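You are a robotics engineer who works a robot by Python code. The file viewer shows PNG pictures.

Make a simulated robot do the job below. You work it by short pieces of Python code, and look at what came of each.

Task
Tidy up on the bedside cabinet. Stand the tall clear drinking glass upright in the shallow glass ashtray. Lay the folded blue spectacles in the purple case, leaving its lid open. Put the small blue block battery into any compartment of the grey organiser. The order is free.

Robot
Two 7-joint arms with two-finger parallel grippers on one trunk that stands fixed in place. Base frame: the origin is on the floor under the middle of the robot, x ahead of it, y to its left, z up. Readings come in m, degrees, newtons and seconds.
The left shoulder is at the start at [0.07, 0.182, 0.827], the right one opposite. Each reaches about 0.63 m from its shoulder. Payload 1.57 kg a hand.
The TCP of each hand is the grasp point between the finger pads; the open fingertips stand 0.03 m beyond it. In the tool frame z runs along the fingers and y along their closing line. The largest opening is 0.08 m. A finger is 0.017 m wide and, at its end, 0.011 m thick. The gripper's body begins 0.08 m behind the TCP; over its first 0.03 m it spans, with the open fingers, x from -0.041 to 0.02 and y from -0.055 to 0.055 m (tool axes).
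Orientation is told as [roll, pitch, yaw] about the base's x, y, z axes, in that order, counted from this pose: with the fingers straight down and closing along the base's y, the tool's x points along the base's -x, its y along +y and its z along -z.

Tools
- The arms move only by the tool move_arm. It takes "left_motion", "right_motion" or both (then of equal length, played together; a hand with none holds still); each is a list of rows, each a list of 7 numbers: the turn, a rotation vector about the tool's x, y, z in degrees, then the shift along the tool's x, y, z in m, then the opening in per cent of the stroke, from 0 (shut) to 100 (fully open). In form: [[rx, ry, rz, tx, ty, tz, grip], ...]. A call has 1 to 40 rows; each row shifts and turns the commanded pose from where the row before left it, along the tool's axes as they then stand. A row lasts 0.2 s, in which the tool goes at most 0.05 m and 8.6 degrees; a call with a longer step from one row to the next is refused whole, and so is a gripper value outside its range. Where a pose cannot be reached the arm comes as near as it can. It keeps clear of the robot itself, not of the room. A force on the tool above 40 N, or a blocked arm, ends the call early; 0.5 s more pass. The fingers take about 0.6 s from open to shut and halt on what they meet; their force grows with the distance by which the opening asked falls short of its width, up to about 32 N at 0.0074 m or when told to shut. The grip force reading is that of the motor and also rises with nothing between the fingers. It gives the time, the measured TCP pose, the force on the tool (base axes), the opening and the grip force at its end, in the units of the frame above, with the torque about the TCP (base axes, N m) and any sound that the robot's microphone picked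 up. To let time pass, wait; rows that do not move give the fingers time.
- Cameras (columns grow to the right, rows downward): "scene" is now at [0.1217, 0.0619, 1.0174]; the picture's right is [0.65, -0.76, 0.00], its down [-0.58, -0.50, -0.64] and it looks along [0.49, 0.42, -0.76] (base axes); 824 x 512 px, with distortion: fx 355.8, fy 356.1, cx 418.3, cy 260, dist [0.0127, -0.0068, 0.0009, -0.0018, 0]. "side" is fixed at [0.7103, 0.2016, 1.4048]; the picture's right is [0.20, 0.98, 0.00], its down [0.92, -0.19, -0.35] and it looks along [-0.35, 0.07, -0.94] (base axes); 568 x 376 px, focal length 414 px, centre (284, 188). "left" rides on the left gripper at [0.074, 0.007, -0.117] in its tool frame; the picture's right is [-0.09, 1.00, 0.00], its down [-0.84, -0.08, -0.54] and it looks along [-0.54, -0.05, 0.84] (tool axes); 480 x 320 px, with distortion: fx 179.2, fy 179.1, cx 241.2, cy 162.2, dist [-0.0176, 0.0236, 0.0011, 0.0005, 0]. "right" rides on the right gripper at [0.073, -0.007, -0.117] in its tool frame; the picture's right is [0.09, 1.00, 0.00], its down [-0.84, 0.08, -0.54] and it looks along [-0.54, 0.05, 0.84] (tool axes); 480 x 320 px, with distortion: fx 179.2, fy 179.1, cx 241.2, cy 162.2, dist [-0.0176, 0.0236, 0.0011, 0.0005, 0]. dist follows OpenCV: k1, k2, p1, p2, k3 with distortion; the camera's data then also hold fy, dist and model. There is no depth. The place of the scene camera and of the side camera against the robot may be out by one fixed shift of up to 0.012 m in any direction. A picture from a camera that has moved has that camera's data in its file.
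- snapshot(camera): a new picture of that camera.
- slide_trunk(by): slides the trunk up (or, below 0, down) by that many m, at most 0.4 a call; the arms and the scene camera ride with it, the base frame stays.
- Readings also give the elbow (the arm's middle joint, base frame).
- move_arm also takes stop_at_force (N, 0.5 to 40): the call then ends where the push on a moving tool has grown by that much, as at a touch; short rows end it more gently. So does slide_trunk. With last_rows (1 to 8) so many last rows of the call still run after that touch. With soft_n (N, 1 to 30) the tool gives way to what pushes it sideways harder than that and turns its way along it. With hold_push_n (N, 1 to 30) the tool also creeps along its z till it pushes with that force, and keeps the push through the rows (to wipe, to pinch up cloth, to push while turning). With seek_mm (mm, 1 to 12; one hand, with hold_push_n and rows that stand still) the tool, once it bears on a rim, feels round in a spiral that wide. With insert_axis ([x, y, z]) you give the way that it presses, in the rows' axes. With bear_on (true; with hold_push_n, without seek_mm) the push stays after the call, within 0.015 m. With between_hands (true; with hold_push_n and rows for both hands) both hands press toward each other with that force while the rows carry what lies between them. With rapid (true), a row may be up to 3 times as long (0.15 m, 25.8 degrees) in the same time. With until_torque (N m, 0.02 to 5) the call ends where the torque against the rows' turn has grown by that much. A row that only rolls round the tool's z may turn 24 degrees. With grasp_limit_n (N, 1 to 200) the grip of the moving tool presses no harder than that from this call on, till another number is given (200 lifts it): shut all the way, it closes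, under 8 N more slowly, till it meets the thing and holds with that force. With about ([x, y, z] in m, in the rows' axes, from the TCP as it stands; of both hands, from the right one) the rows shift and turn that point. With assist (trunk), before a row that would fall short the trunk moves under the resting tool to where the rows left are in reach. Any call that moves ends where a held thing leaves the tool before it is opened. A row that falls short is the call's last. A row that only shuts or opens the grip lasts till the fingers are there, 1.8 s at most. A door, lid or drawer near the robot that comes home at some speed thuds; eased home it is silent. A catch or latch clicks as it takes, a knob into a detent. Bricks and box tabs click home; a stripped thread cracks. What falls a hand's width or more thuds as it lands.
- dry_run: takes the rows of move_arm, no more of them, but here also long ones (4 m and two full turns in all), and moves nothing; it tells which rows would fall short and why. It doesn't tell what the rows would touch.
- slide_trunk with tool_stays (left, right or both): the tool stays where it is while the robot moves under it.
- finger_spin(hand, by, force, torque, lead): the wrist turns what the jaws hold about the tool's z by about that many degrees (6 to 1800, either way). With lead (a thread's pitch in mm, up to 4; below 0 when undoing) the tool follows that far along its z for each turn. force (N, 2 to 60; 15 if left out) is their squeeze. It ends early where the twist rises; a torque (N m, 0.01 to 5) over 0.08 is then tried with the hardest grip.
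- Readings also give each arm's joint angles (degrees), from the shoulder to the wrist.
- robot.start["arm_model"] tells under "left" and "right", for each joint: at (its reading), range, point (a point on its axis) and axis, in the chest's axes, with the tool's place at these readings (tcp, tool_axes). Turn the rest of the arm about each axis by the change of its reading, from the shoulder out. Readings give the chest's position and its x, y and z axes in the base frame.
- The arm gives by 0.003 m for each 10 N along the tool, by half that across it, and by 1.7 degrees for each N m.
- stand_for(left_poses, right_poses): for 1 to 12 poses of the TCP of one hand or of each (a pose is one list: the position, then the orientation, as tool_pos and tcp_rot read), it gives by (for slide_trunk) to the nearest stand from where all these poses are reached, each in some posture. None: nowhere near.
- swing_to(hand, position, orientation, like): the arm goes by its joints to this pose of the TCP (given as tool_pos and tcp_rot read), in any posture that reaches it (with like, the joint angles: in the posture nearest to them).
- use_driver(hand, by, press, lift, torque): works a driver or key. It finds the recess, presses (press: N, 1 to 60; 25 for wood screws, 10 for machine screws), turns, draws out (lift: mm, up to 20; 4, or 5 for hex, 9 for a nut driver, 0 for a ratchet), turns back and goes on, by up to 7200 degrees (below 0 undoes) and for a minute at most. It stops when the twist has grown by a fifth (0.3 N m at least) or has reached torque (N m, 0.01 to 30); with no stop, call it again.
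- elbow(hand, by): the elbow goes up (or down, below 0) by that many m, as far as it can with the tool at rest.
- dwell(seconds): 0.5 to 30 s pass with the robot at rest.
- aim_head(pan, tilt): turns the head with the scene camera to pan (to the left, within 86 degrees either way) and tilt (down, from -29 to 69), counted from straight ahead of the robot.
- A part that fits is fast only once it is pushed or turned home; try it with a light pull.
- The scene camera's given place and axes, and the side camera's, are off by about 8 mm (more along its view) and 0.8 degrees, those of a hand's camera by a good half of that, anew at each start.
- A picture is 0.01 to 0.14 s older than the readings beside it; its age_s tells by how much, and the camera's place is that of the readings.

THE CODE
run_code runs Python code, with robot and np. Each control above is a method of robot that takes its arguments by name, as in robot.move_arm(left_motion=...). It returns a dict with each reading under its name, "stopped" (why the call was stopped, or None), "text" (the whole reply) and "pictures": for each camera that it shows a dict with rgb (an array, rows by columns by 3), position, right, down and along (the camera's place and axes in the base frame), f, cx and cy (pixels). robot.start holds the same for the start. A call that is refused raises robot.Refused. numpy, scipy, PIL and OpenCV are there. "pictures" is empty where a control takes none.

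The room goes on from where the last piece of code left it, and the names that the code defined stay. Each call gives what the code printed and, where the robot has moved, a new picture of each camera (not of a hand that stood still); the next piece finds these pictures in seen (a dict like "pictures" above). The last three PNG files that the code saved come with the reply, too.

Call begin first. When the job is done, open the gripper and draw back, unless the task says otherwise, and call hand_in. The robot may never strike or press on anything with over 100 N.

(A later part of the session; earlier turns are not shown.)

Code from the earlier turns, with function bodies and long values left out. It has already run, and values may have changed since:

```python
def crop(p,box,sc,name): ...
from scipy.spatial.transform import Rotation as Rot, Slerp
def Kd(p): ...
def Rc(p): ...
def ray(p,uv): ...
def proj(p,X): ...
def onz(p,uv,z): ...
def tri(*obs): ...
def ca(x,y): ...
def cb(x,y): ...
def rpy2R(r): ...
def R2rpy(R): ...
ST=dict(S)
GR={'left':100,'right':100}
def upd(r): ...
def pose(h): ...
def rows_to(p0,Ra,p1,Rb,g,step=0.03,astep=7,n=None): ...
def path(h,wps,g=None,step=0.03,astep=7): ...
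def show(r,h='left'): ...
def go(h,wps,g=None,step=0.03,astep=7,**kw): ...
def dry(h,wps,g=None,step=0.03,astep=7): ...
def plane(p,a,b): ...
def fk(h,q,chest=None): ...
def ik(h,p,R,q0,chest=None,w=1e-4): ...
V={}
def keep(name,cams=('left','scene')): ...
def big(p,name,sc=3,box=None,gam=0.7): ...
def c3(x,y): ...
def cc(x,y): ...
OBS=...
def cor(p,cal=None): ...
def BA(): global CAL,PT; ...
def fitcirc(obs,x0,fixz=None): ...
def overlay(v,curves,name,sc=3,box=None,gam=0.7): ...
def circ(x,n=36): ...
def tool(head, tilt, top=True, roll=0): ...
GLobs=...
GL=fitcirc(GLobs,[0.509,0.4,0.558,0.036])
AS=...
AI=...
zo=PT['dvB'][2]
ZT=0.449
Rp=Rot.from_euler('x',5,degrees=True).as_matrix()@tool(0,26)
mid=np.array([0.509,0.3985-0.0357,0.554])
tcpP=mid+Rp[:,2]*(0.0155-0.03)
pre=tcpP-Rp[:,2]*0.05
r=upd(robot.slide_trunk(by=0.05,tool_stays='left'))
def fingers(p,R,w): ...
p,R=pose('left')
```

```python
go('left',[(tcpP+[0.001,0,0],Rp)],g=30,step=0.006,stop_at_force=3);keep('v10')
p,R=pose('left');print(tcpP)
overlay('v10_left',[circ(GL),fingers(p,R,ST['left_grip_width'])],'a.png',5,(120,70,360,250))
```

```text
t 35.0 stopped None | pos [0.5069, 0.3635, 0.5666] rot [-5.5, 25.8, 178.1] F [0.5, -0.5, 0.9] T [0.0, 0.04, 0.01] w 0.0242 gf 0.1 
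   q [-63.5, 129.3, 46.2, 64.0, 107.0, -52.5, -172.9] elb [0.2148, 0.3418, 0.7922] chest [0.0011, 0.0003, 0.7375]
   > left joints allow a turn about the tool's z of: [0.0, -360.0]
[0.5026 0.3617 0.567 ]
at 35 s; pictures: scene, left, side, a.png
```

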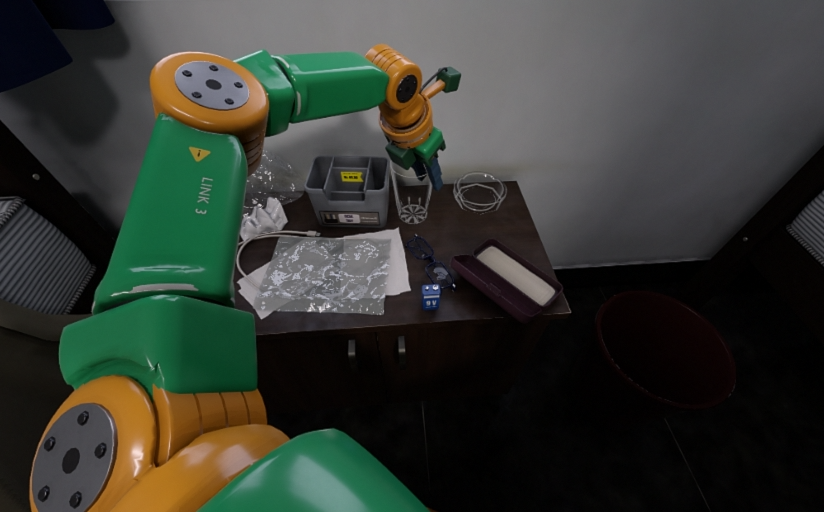

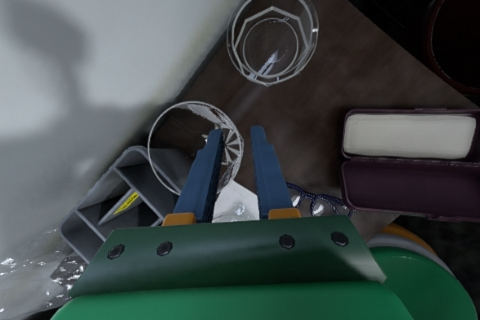

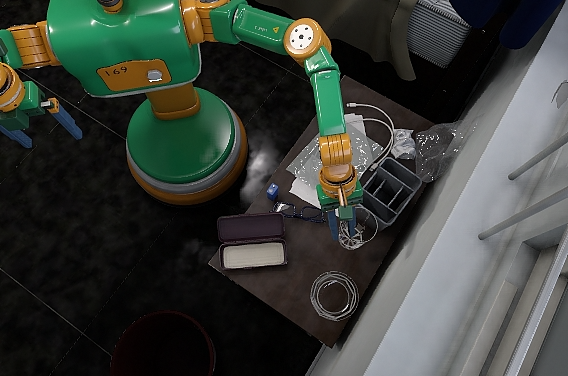

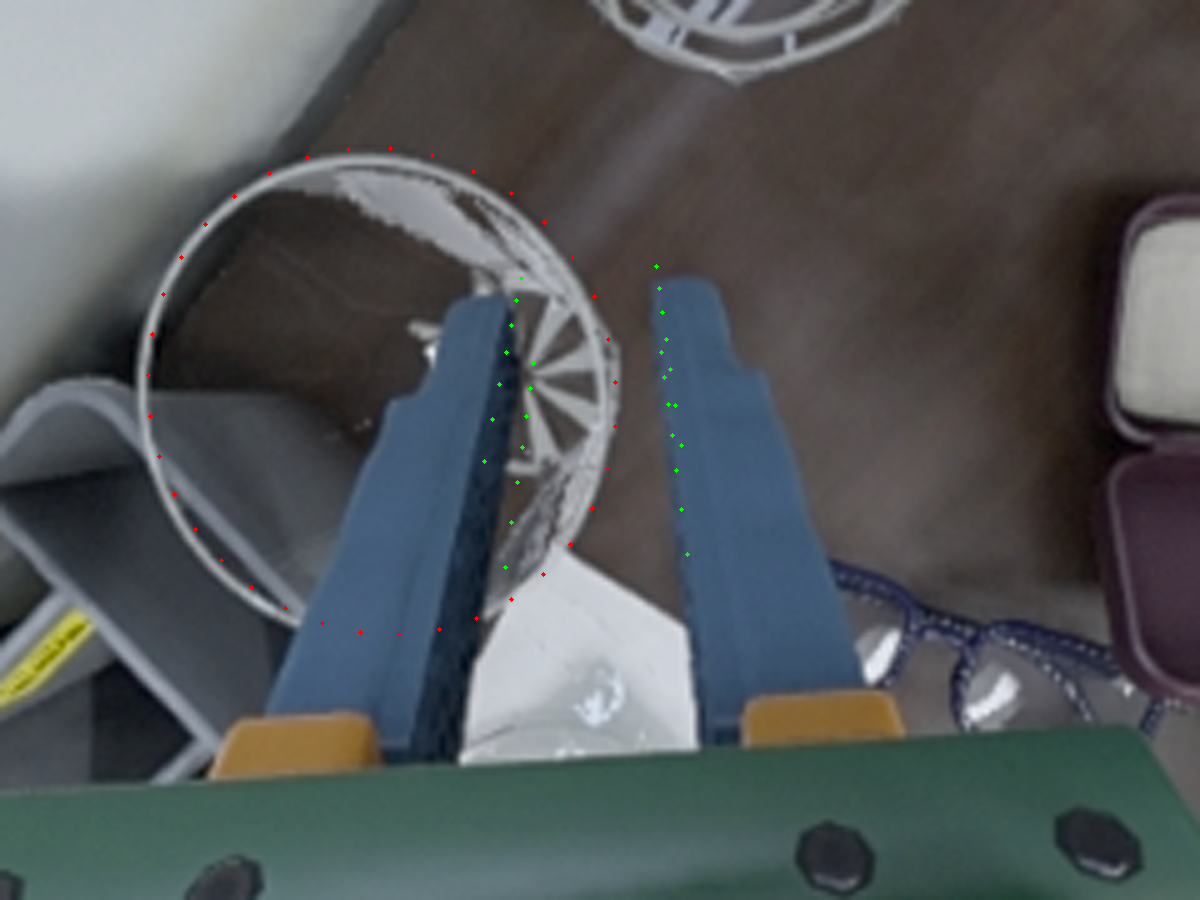

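```python
r=robot.snapshot(camera='left');print(r['text'])
def keep(name,cams=('left','scene')):
    for c in cams:
        r=upd(robot.snapshot(camera=c)); p=dict(r['pictures'][c]); p['cam']=c
        if c in('left','right'): p['tp'],p['tR']=pose(c)
        V[name+'_'+c]=p
r=upd(robot.dwell(seconds=0.5));show(r)
for k,p in V.items():
    if p['cam']=='left': print(k,p['tR'].T@(p['position']-p['tp']),p['tR'].T@p['along'])
```

```text
taken
t 35.5 stopped None | pos [0.5069, 0.3635, 0.5666] rot [-5.5, 25.8, 178.1] F [0.0, 1.2, -1.5] T [0.03, -0.03, -0.01] w 0.0242 gf 0.1 
   q [-63.5, 129.3, 46.2, 64.0, 107.0, -52.5, -172.9] elb [0.2148, 0.3418, 0.7922] chest [0.0011, 0.0003, 0.7375]
s0_left [ 0.0746  0.007  -0.1174] [-0.5384 -0.047   0.8414]
v1_left [ 0.0742  0.0072 -0.1166] [-0.5386 -0.0487  0.8411]
v2_left [ 0.0742  0.0058 -0.1167] [-0.5386 -0.0519  0.841 ]
v3_left [ 0.0748  0.0056 -0.1155] [-0.5414 -0.0486  0.8393]
v4_left [ 0.074   0.0069 -0.1183] [-0.5389 -0.0509  0.8409]
v5_left [ 0.074   0.0077 -0.1154] [-0.5395 -0.0513  0.8404]
v6_left [ 0.0742  0.0065 -0.1167] [-0.5378 -0.0498  0.8416]
v7_left [ 0.0749  0.0077 -0.1178] [-0.5388 -0.0523  0.8408]
v8_left [ 0.0749  0.0069 -0.1184] [-0.5396 -0.0476  0.8407]
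v9_left [ 0.0748  0.0061 -0.1162] [-0.5398 -0.049   0.8404]
v10_left [ 0.0714  0.0054 -0.1186] [-0.5405 -0.0511  0.8398]
at 36 s; pictures: scene, side
```

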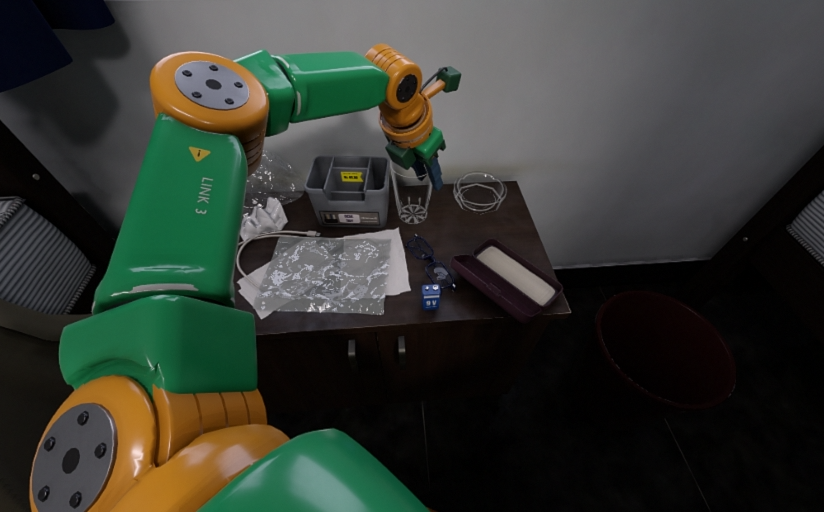

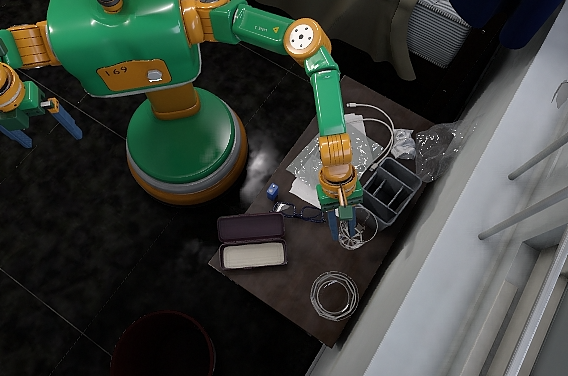

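```python
def keep(name,cams=('left','scene')):
    for c in cams:
        r=robot.snapshot(camera=c); p=dict(r['pictures'][c]); p['cam']=c
        if c in('left','right'): p['tp'],p['tR']=pose(c)
        V[name+'_'+c]=p
def rel(h,d,n=1,g=None,pad=0,**kw):
    p,R=pose(h);g=GR[h] if g is None else g;GR[h]=g
    rows=rows_to(p,R,p+np.array(d,float),R,g,n=n)+[[0,0,0,0,0,0,float(g)]]*pad
    r=upd(robot.move_arm(**{h+'_motion':rows},**kw));show(r,h);return r
def grip(h,gs,**kw):
    GR[h]=gs[-1];r=upd(robot.move_arm(**{h+'_motion':[[0,0,0,0,0,0,float(g)] for g in gs]},**kw));show(r,h);return r
rel('left',[0,-0.0015,0],g=22)
grip('left',[16,11,6,0,0,0],grasp_limit_n=18)
keep('v11')
overlay('v11_left',[circ(GL)],'a.png',5,(120,70,360,250))
overlay('v11_scene',[circ(GL)],'b.png',6,(340,100,520,240))
```

```text
t 36.2 stopped None | pos [0.5057, 0.3623, 0.5679] rot [-5.4, 25.7, 178.1] F [0.6, 0.0, 0.2] T [0.0, -0.01, -0.01] w 0.0173 gf 0.1 
   q [-63.4, 129.5, 46.2, 64.2, 106.9, -52.6, -172.5] elb [0.2118, 0.3383, 0.7917] chest [0.0011, 0.0003, 0.7375]
   > left joints allow a turn about the tool's z of: [0.0, -360.0]
t 38.0 stopped None | pos [0.5047, 0.3621, 0.5689] rot [-5.8, 25.8, 177.9] F [0.3, 1.0, 0.5] T [0.05, -0.05, -0.01] w 0.0066 gf 15.9 
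   q [-62.9, 129.1, 45.7, 65.4, 106.1, -52.2, -171.6] elb [0.2119, 0.3409, 0.7908] chest [0.0013, 0.0004, 0.7375]
   > left joints allow a turn about the tool's z of: [0.0, -360.0]
at 38 s; pictures: scene, left, side, a.png, b.png
```

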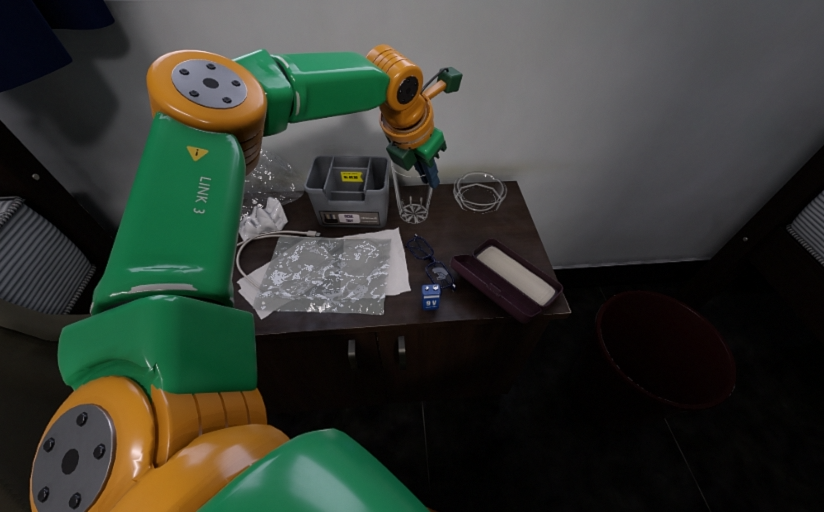

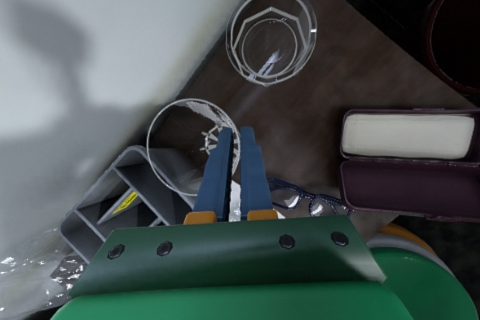

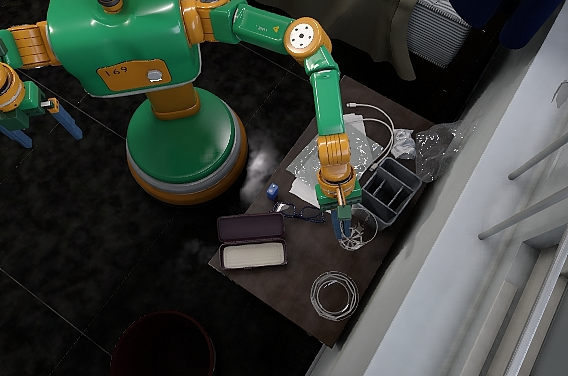

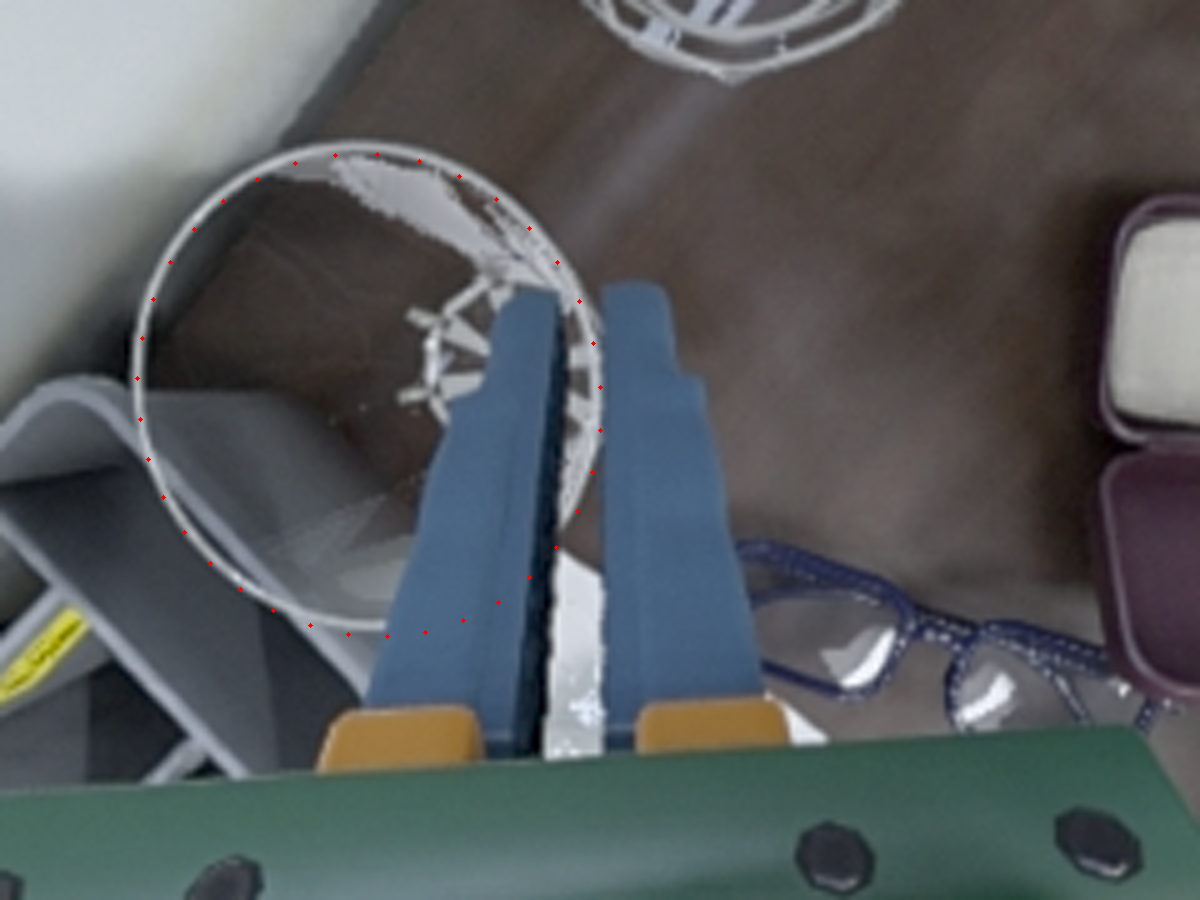

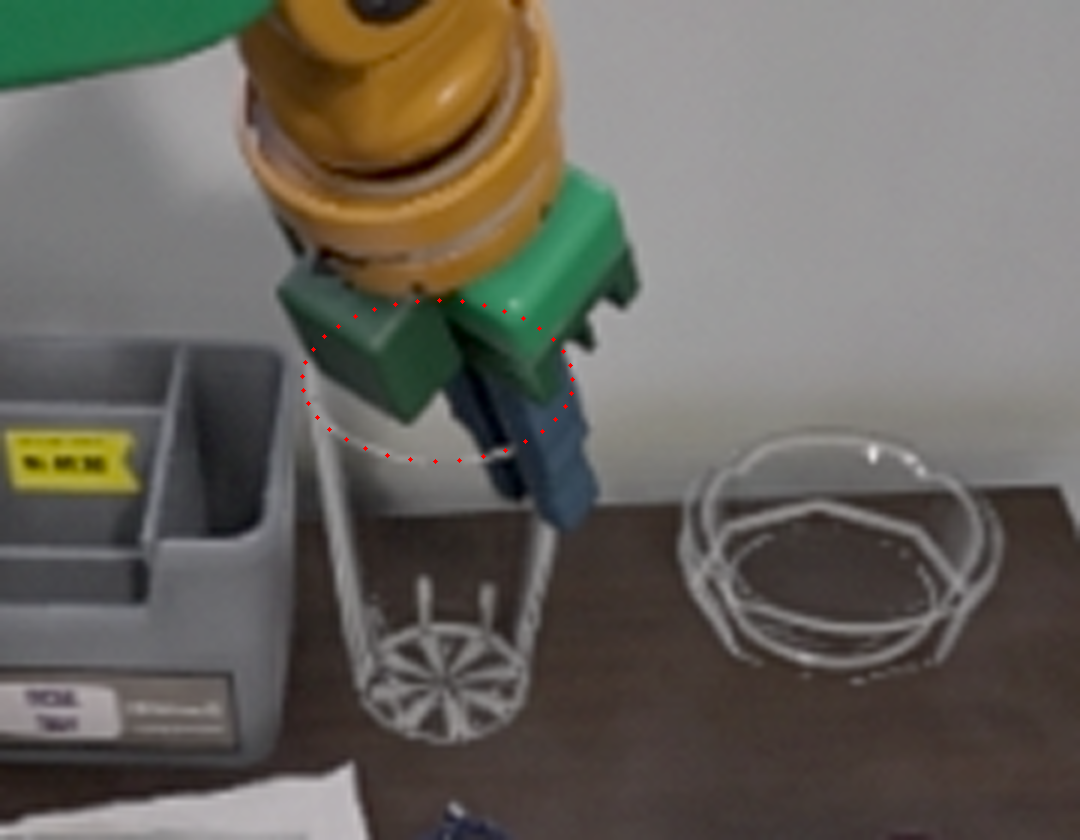

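```python
rel('left',[0,-0.003,0.008],n=4,pad=4)
keep('v12')
overlay('v12_left',[circ(GL+[0,-0.003,0.008,0])],'a.png',5,(120,70,360,250))
overlay('v12_scene',[circ(GL+[0,-0.003,0.008,0]),circ([0.5096,0.3961,ZT+0.008,0.028])],'b.png',6,(340,100,520,240))
```

```text
t 39.7 stopped None | pos [0.5041, 0.3587, 0.5766] rot [-5.6, 25.8, 178.2] F [0.1, -0.6, -2.9] T [-0.11, 0.02, 0.02] w 0.0063 gf 16.2 
   q [-61.3, 129.2, 45.8, 66.1, 106.1, -53.6, -171.0] elb [0.211, 0.3409, 0.7933] chest [0.0014, 0.0005, 0.7375]
   > left joints allow a turn about the tool's z of: [0.0, -360.0]
at 40 s; pictures: scene, left, side, a.png, b.png
```

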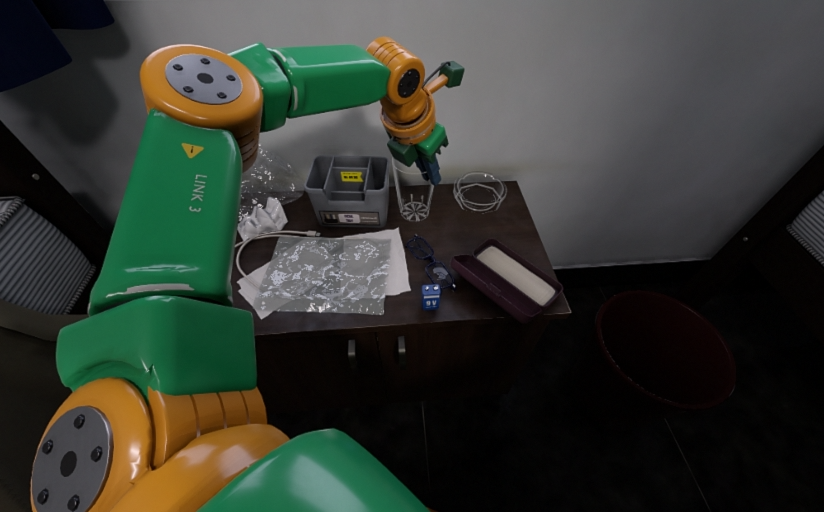

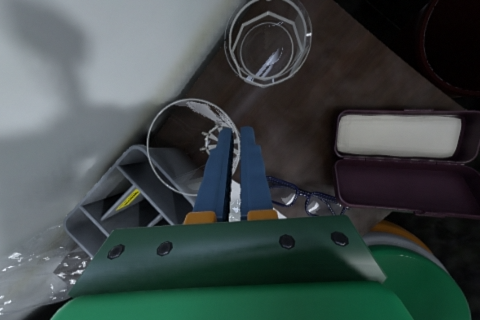

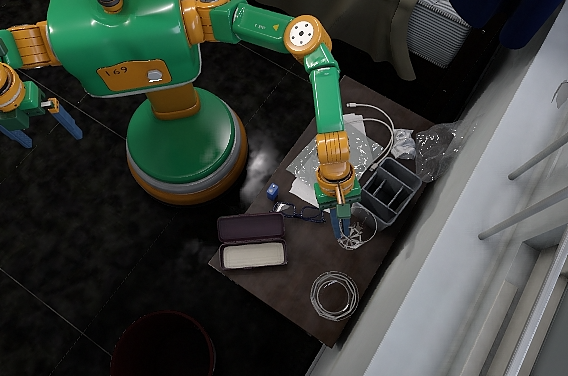

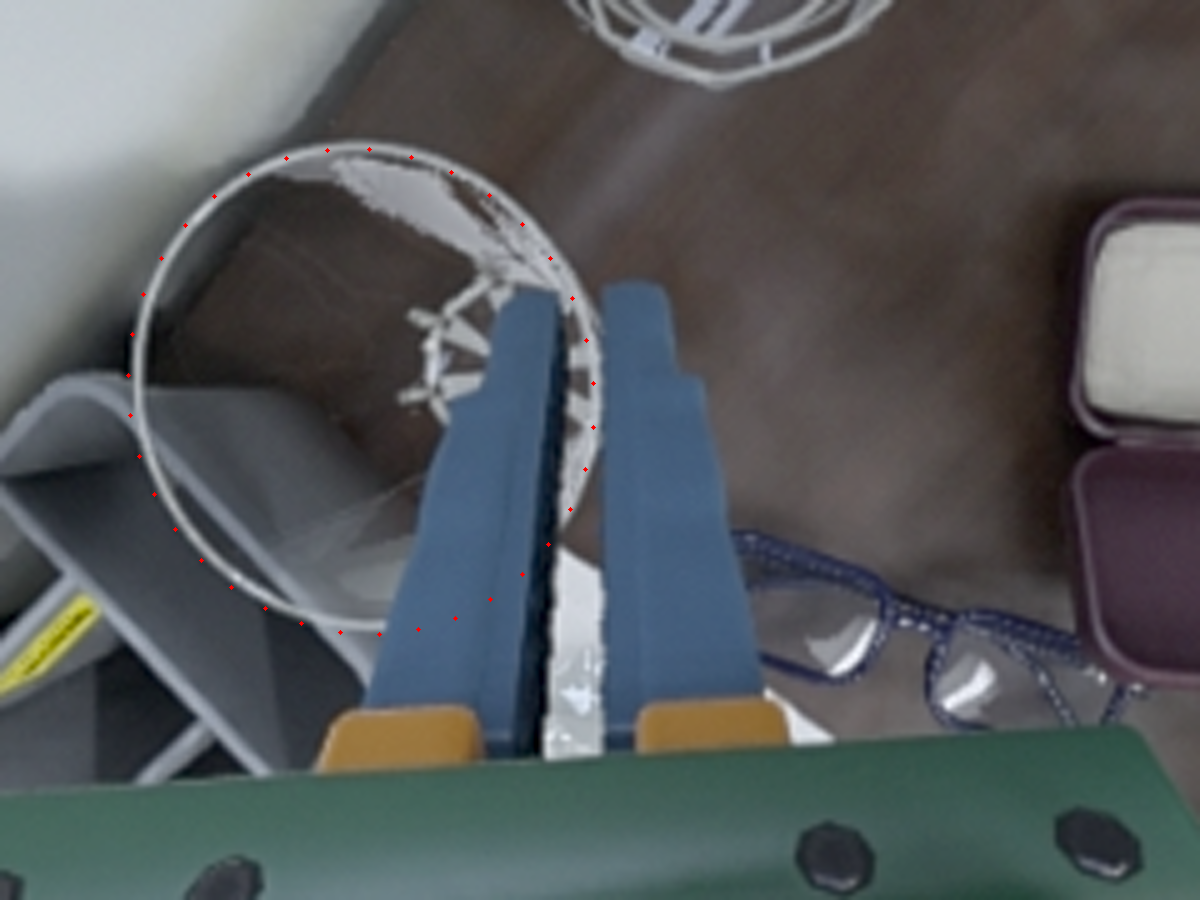

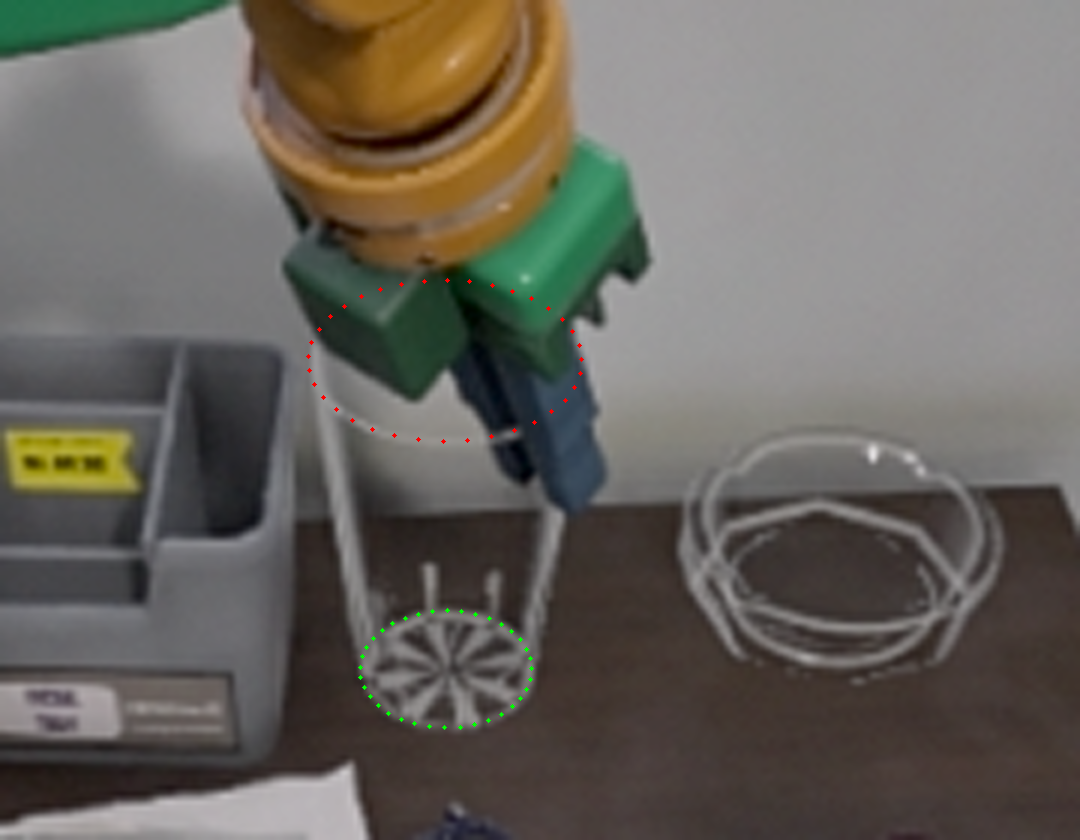

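```python
rel('left',[0.017,-0.049,0.001],n=10,pad=3)
r=rel('left',[0,0,-0.011],n=11,stop_at_force=3)
r=upd(robot.dwell(seconds=0.6));show(r)
```

```text
t 42.4 stopped None | pos [0.5224, 0.3092, 0.5773] rot [-5.6, 25.8, 178.2] F [0.3, -0.1, -2.8] T [-0.09, -0.01, 0.01] w 0.0063 gf 16.7 
   q [-62.7, 137.5, 46.1, 66.9, 105.4, -52.9, -161.6] elb [0.2335, 0.3177, 0.8002] chest [0.0015, 0.0003, 0.7375]
   > left joints allow a turn about the tool's z of: [10.0, -340.0]
t 45.5 stopped stopped in row 11 (left hand): the force on the tool changed by as much as was asked; the commanded pose now lies on the row's line, as far along as the tool got | pos [0.5223, 0.309, 0.567] rot [-5.7, 25.7, 178.0] F [0.1, 0.6, -0.9] T [-0.02, 0.05, -0.02] w 0.0063 gf 16.4 
   q [-63.8, 137.5, 45.7, 67.2, 104.8, -51.5, -160.9] elb [0.23, 0.3177, 0.7977] chest [0.0013, 0.0003, 0.7374]
   > left joints allow a turn about the tool's z of: [10.0, -340.0]
   > stopped in row 11 (left hand): the force on the tool changed by as much as was asked; the commanded pose now lies on the row's line, as far along as the tool got
t 46.1 stopped None | pos [0.5219, 0.3093, 0.5671] rot [-5.6, 25.9, 178.0] F [-0.4, -0.2, 0.0] T [-0.07, -0.04, 0.02] w 0.0063 gf 16.2 
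   q [-63.7, 137.3, 45.7, 67.5, 104.7, -51.4, -160.9] elb [0.23, 0.3177, 0.7977] chest [0.0014, 0.0002, 0.7375]
at 46 s; pictures: scene, left, side
```

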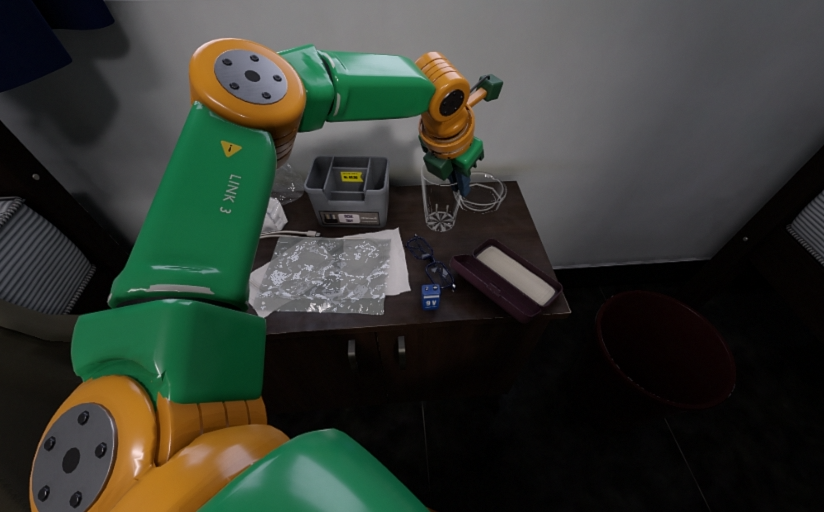

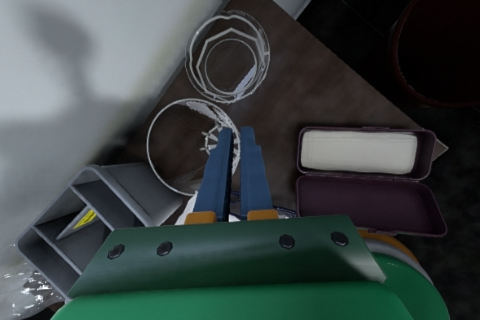

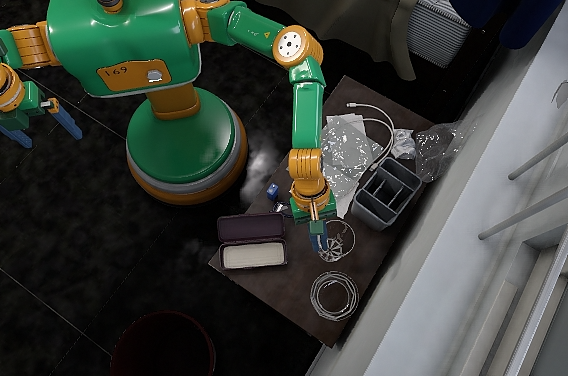

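```python
grip('left',[12,20,28,28])
p,R=pose('left')
rel('left',-R[:,2]*0.06,n=6)
go('left',[([0.46,0.315,0.625],tool(19,45))],g=100,step=0.02,astep=5)
keep('v13')
big(V['v13_left'],'a.png');big(V['v13_scene'],'b.png',6,(360,130,540,260))
```

```text
t 47.1 stopped None | pos [0.5222, 0.3089, 0.5672] rot [-5.4, 25.8, 178.2] F [1.0, 0.1, 0.1] T [0.0, 0.01, 0.02] w 0.0226 gf 0.1 
   q [-64.0, 137.5, 45.9, 66.9, 105.1, -51.6, -161.3] elb [0.23, 0.3177, 0.7977] chest [0.0012, 0.0001, 0.7375]
   > left joints allow a turn about the tool's z of: [10.0, -340.0]
t 48.8 stopped None | pos [0.4964, 0.3042, 0.6211] rot [-5.4, 25.8, 178.1] F [-0.1, -0.4, 0.1] T [0.0, -0.04, 0.04] w 0.0226 gf 0.0 
   q [-51.2, 133.2, 45.1, 77.0, 104.0, -60.0, -157.9] elb [0.2061, 0.3288, 0.8249] chest [0.0011, 0.0001, 0.7375]
   > left joints allow a turn about the tool's z of: [10.0, -340.0]
t 50.4 stopped None | pos [0.4565, 0.3143, 0.6242] rot [-0.5, 45.4, -161.4] F [-0.1, 0.0, 0.2] T [0.03, -0.03, -0.02] w 0.0795 gf 0.1 
   q [-35.0, 116.8, 32.6, 115.7, 61.9, -57.6, -103.5] elb [0.1473, 0.3703, 0.8143] chest [0.0007, 0.0002, 0.7375]
   > left joints allow a turn about the tool's z of: [90.0, -280.0]
at 50 s; pictures: scene, left, side, a.png, b.png
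```

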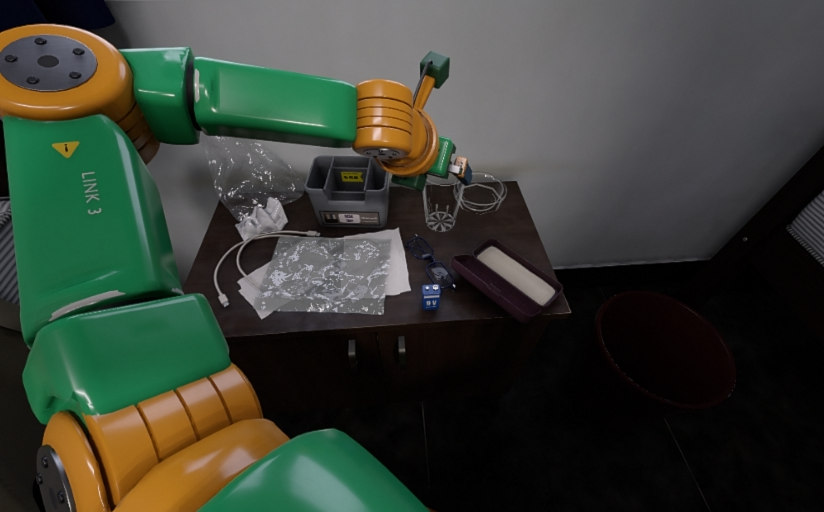

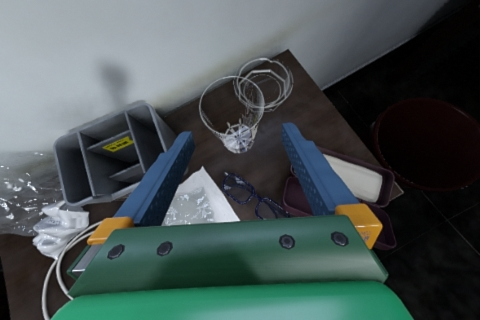

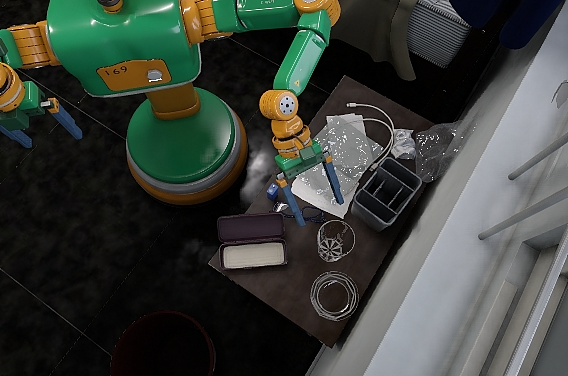

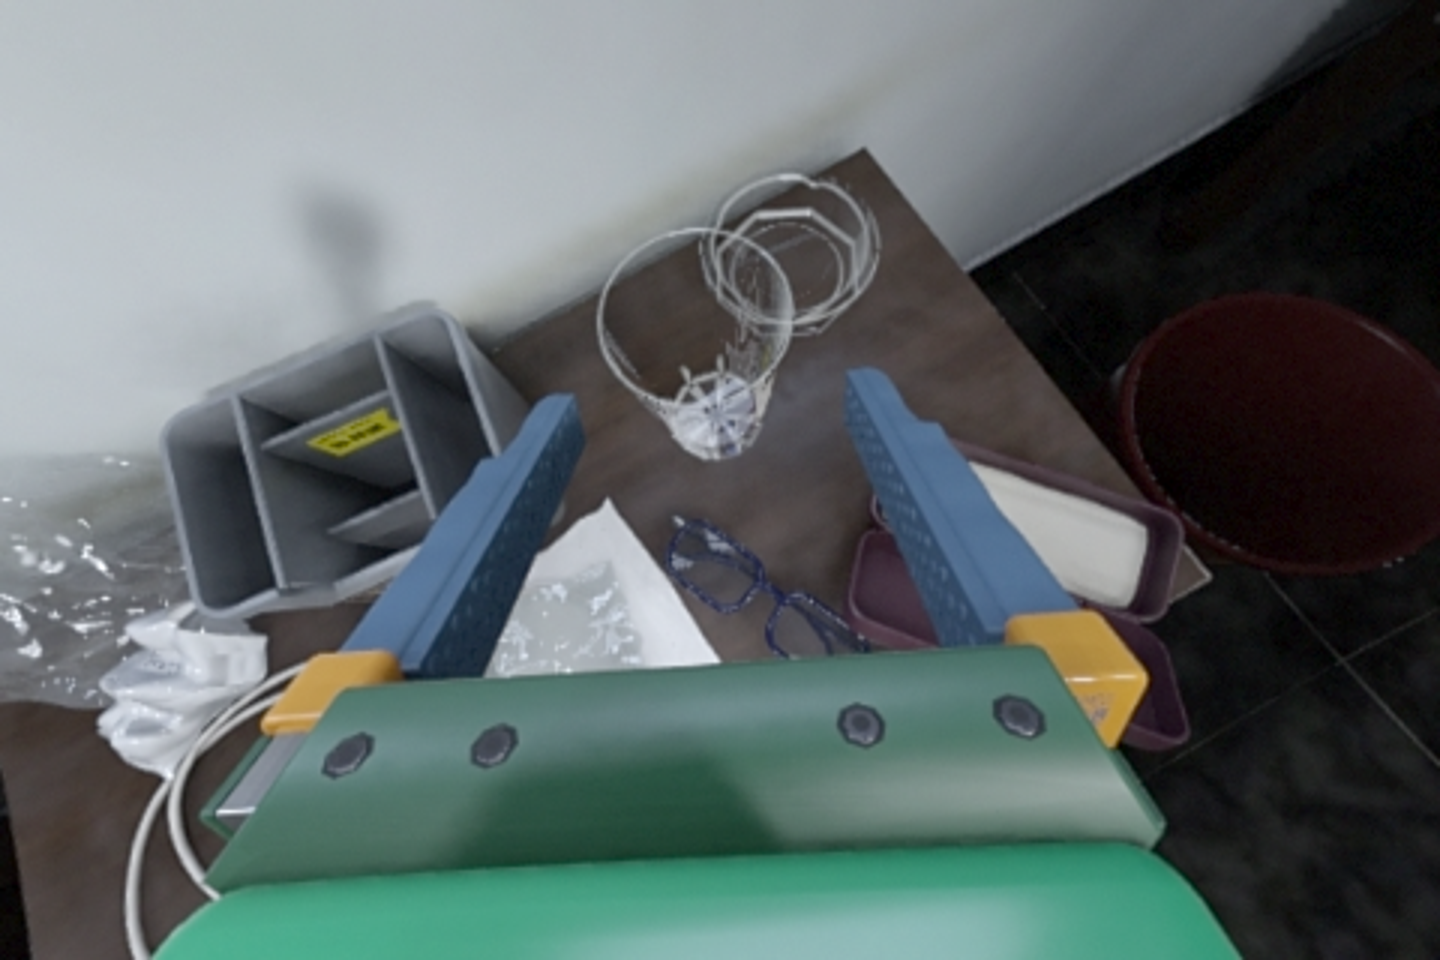

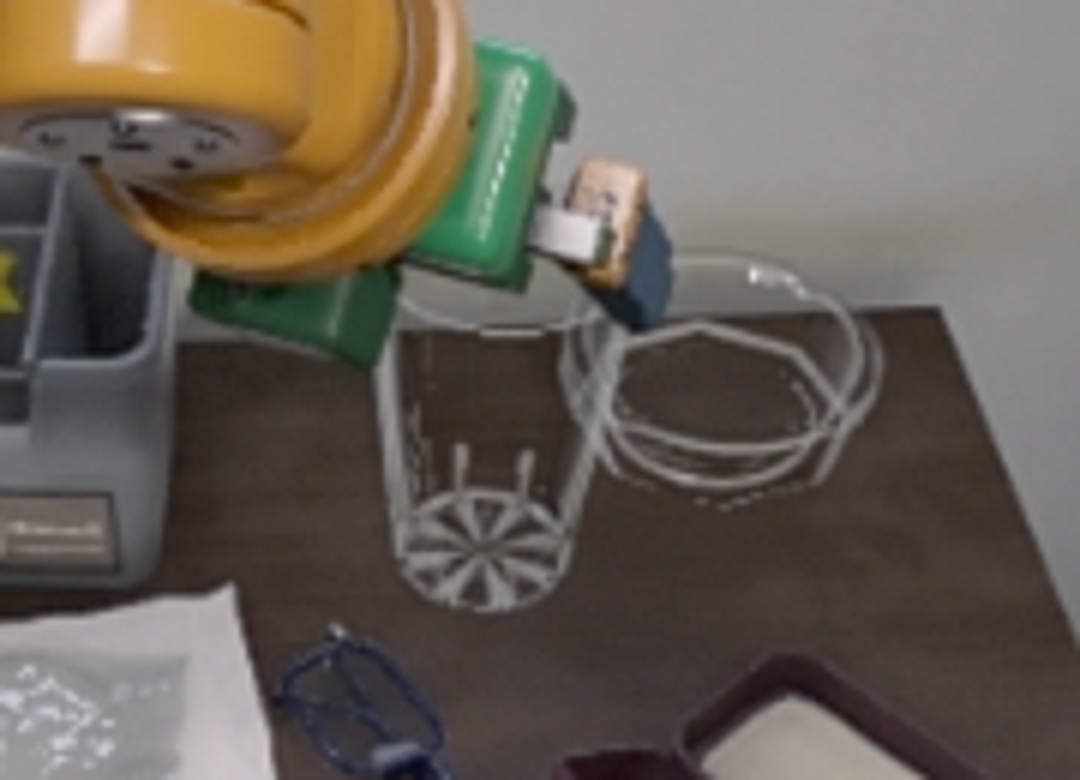

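```python
print(onz(cor(V['v13_left']),c3(716,415),ZT),onz(cor(V['v13_scene']),(360+484/6-.5,130+546/6-.5),ZT))
G2=fitcirc({'v13_left':(c3,[(600,315),(630,253),(700,230),(765,252),(792,310),(765,372),(630,382)])},[0.527,0.346,0.568,0.0385],0.568)
r=upd(robot.slide_trunk(by=-0.11,tool_stays='left'));show(r)
Rg=tool(19,68);Ra=tool(15,68)
gc=np.array([0.5275,0.3455,0.517])
preg=gc-Rg[:,2]*0.085
ac=np.array([0.6318,0.327,0.521])
dry('left',[(preg+[0,0,0.04],Rg),(preg,Rg),(gc,Rg),(gc+[0,0,0.05],Rg),(ac+[0,0,0.046],Ra),(ac,Ra),(ac-Ra[:,2]*0.08,Ra)])
q=np.array(ST['left_joint angles'])
for p_,R_ in[(preg+[0,0,0.04],Rg),(preg,Rg),(gc,Rg),(gc+[0,0,0.05],Rg),(ac+[0,0,0.046],Ra),(ac,Ra)]:
    q,e=ik('left',p_,R_,q);print(np.round(q),round(e,4),fk('left',q)[2][3],fk('left',q)[2][5])
```

```text
[0.527  0.3458 0.449 ] [0.529  0.3454 0.449 ]
[0.5271 0.3447 0.568  0.0379] rms 0.3069659969463248
t 52.8 stopped None | pos [0.4568, 0.3145, 0.6245] rot [-0.7, 45.2, -161.5] F [-0.6, -0.4, 0.2] T [0.0, 0.01, 0.03] w 0.0795 gf 0.1 
   q [-23.3, 123.3, 41.2, 102.6, 85.6, -68.1, -123.2] elb [0.1402, 0.3585, 0.7426] chest [0.0015, 0.0005, 0.628]
left hand would fall short: row 17 (row 17: joint 1, 2 at its end (1 is at the shoulder); short by 0.024 m and 0.0 degrees; another posture of the arm reaches the last pose; with assist the robot looks for a place from which the rows are in reach)
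[-31. 103.  37. 131.  35. -67. -96.] 0.0 [0.1169 0.3907 0.6727] [0.2689 0.2565 0.6676]
[-39. 103.  34. 132.  23. -66. -88.] 0.0 [0.1217 0.3913 0.6633] [0.2689 0.2564 0.6276]
[-58. 118.  39. 104.  18. -48. -76.] 0.0 [0.1772 0.3664 0.6756] [0.3434 0.2821 0.5958]
[-47. 118.  38. 105.  32. -48. -88.] 0.0 [0.1657 0.3668 0.6946] [0.3434 0.2821 0.6458]
[-65. 145.  40.  60.  53. -24. -97.] 0.0 [0.2471 0.2934 0.6924] [0.4438 0.2766 0.6458]
[-65. 146.  29.  66.  30. -22. -67.] 0.0129 [0.2477 0.294  0.6894] [0.4319 0.2811 0.6056]
at 53 s; pictures: scene, right, side
```

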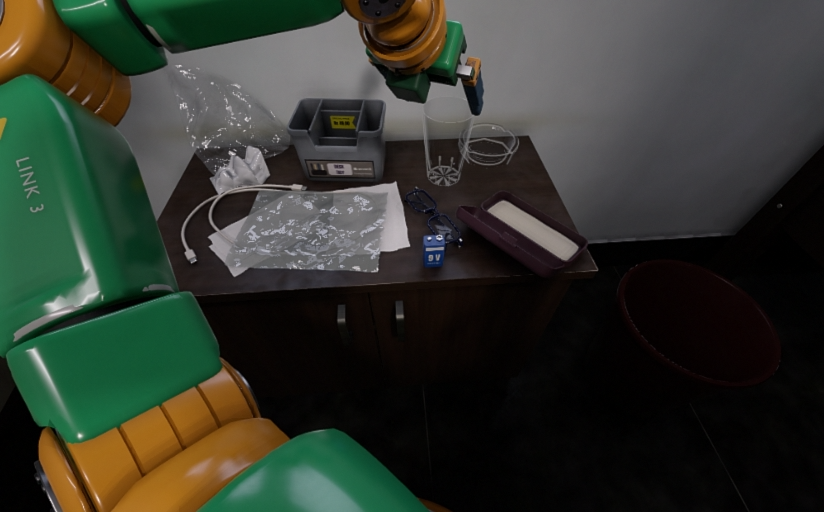

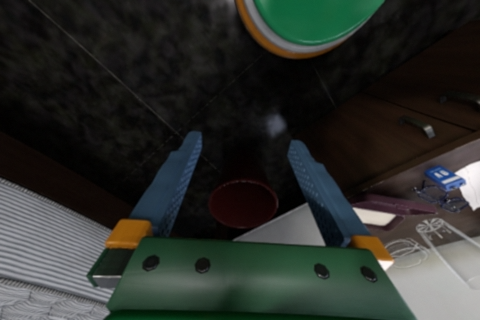

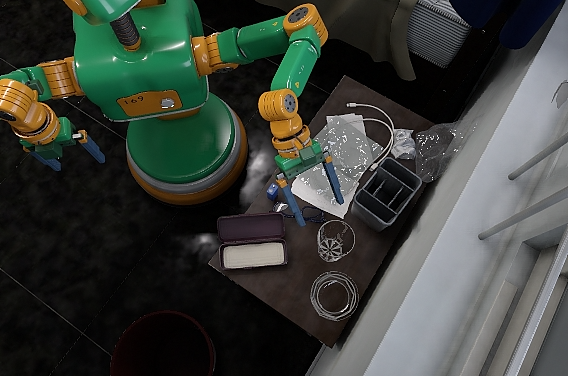

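```python
r=upd(robot.slide_trunk(by=-0.055,tool_stays='left'));show(r)
gc=np.array([0.5275,0.3452,0.517]);preg=gc-Rg[:,2]*0.085
dry('left',[(preg+[0,0,0.04],Rg),(preg,Rg),(gc,Rg),(gc+[0,0,0.05],Rg),(ac+[0,0,0.046],Ra),(ac-[0,0,0.006],Ra),(ac-Ra[:,2]*0.08,Ra)])
q=np.array(ST['left_joint angles'])
for p_,R_ in[(preg+[0,0,0.04],Rg),(preg,Rg),(gc,Rg),(gc+[0,0,0.05],Rg),(ac+[0,0,0.046],Ra),(ac,Ra)]:
    q,e=ik('left',p_,R_,q);print(np.round(q),round(e,4),fk('left',q)[2][3],fk('left',q)[2][5])
```

```text
t 54.2 stopped None | pos [0.4593, 0.3155, 0.6254] rot [-0.7, 45.2, -161.5] F [-0.1, -0.2, -0.4] T [0.03, -0.01, -0.03] w 0.0795 gf 0.1 
   q [-21.5, 129.5, 45.8, 90.1, 94.7, -73.6, -132.6] elb [0.1421, 0.3395, 0.7087] chest [0.0007, 0.0004, 0.574]
every row is in reach
[ -24.  107.   43.  125.   49.  -69. -105.] 0.0 [0.1152 0.3854 0.639 ] [0.2689 0.2562 0.6676]
[-29. 104.  40. 129.  39. -68. -99.] 0.0 [0.1162 0.3896 0.6231] [0.2689 0.2562 0.6276]
[-48. 117.  41. 104.  33. -49. -91.] 0.0 [0.1646 0.368  0.6376] [0.3434 0.2818 0.5958]
[ -40.  119.   43.  101.   46.  -50. -102.] 0.0 [0.1583 0.3642 0.6554] [0.3434 0.2818 0.6458]
[ -63.  144.   52.   55.   68.  -31. -123.] 0.0 [0.2418 0.2951 0.6469] [0.4438 0.2766 0.6458]
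[ -65.  145.   43.   59.   56.  -25. -103.] 0.0 [0.2454 0.2946 0.6383] [0.4438 0.2766 0.5998]
at 54 s; pictures: scene, right, side
```

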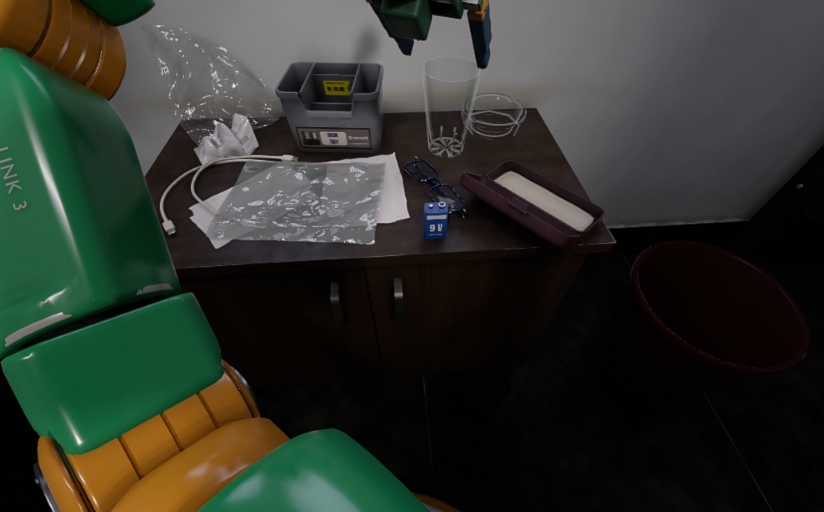

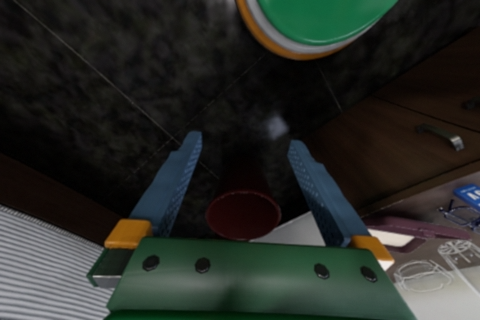

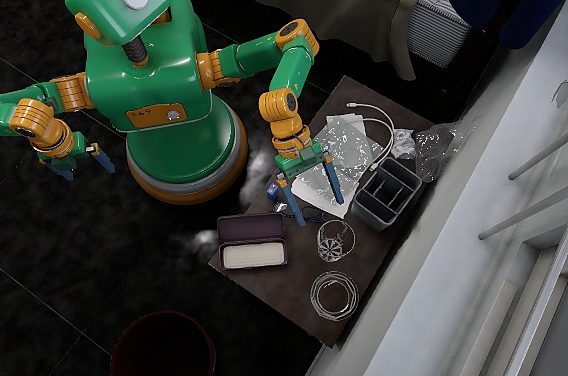

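```python
def mpose(h): return np.array(ST[h+'_tool_pos'],float),rpy2R(ST[h+'_tcp_rot'])
EST={'left':(np.array([0.4575,0.3148,0.6247]),mpose('left')[1]),'right':mpose('right')}
def pose(h): return EST[h][0].copy(),EST[h][1].copy()
def fuse(h,p,R,k=0.3):
    pm,Rm=mpose(h)
    if np.linalg.norm(pm-p)>0.005: k=1
    EST[h]=(p+k*(pm-p),R@Rot.from_rotvec(k*Rot.from_matrix(R.T@Rm).as_rotvec()).as_matrix())
def runrows(h,rows,**kw):
    p,R=pose(h)
    for r_ in rows: p=p+R@r_[3:6];R=R@Rot.from_rotvec(np.radians(r_[:3])).as_matrix()
    r=upd(robot.move_arm(**{h+'_motion':rows},**kw));GR[h]=rows[-1][6]
    fuse(h,p,R,1 if r.get('stopped') else 0.3);show(r,h);print('   est',EST[h][0]);return r
def go(h,wps,g=None,step=0.03,astep=7,pad=0,**kw):
    rows=path(h,wps,g,step,astep);return runrows(h,rows+[[0,0,0,0,0,0,rows[-1][6]]]*pad,**kw)
def rel(h,d,n=1,g=None,pad=0,**kw):
    p,R=pose(h);g=GR[h] if g is None else g
    return runrows(h,rows_to(p,R,p+np.array(d,float),R,g,n=n)+[[0,0,0,0,0,0,float(g)]]*pad,**kw)
def grip(h,gs,**kw): return runrows(h,[[0,0,0,0,0,0,float(g)] for g in gs],**kw)
go('left',[(preg+[0,0,0.05],Rg),(preg,Rg)],step=0.015,astep=4)
go('left',[(gc-Rg[:,2]*0.06,Rg)],step=0.01)
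keep('v14')
p,R=pose('left')
GL2=np.array([0.5273,0.345,0.568,0.0385])
overlay('v14_left',[circ(GL2),fingers(p,R,0.08),circ([0.5273,0.3455,ZT,0.028])],'a.png',4,(100,30,380,250))
```

```text
t 56.5 stopped None | pos [0.4543, 0.3179, 0.5497] rot [0.7, 67.9, -160.5] F [0.2, -0.3, -0.7] T [0.0, -0.01, -0.03] w 0.0795 gf 0.0 
   q [-21.5, 106.8, 30.4, 129.9, 39.5, -65.9, -95.4] elb [0.1159, 0.3888, 0.6367] chest [0.0006, 0.0005, 0.5741]
   > left joints allow a turn about the tool's z of: [120.0, -280.0]
   est [0.4534 0.319  0.5491]
t 57.4 stopped None | pos [0.4767, 0.3261, 0.5392] rot [0.6, 67.7, -160.5] F [0.0, -0.6, -0.2] T [0.02, 0.0, 0.0] w 0.0795 gf 0.0 
   q [-27.5, 111.2, 30.4, 123.2, 36.8, -59.9, -91.9] elb [0.1279, 0.3799, 0.6463] chest [0.0008, 0.0005, 0.5741]
   > left joints allow a turn about the tool's z of: [120.0, -270.0]
   est [0.4754 0.3268 0.5394]
at 57 s; pictures: scene, left, side, a.png
```

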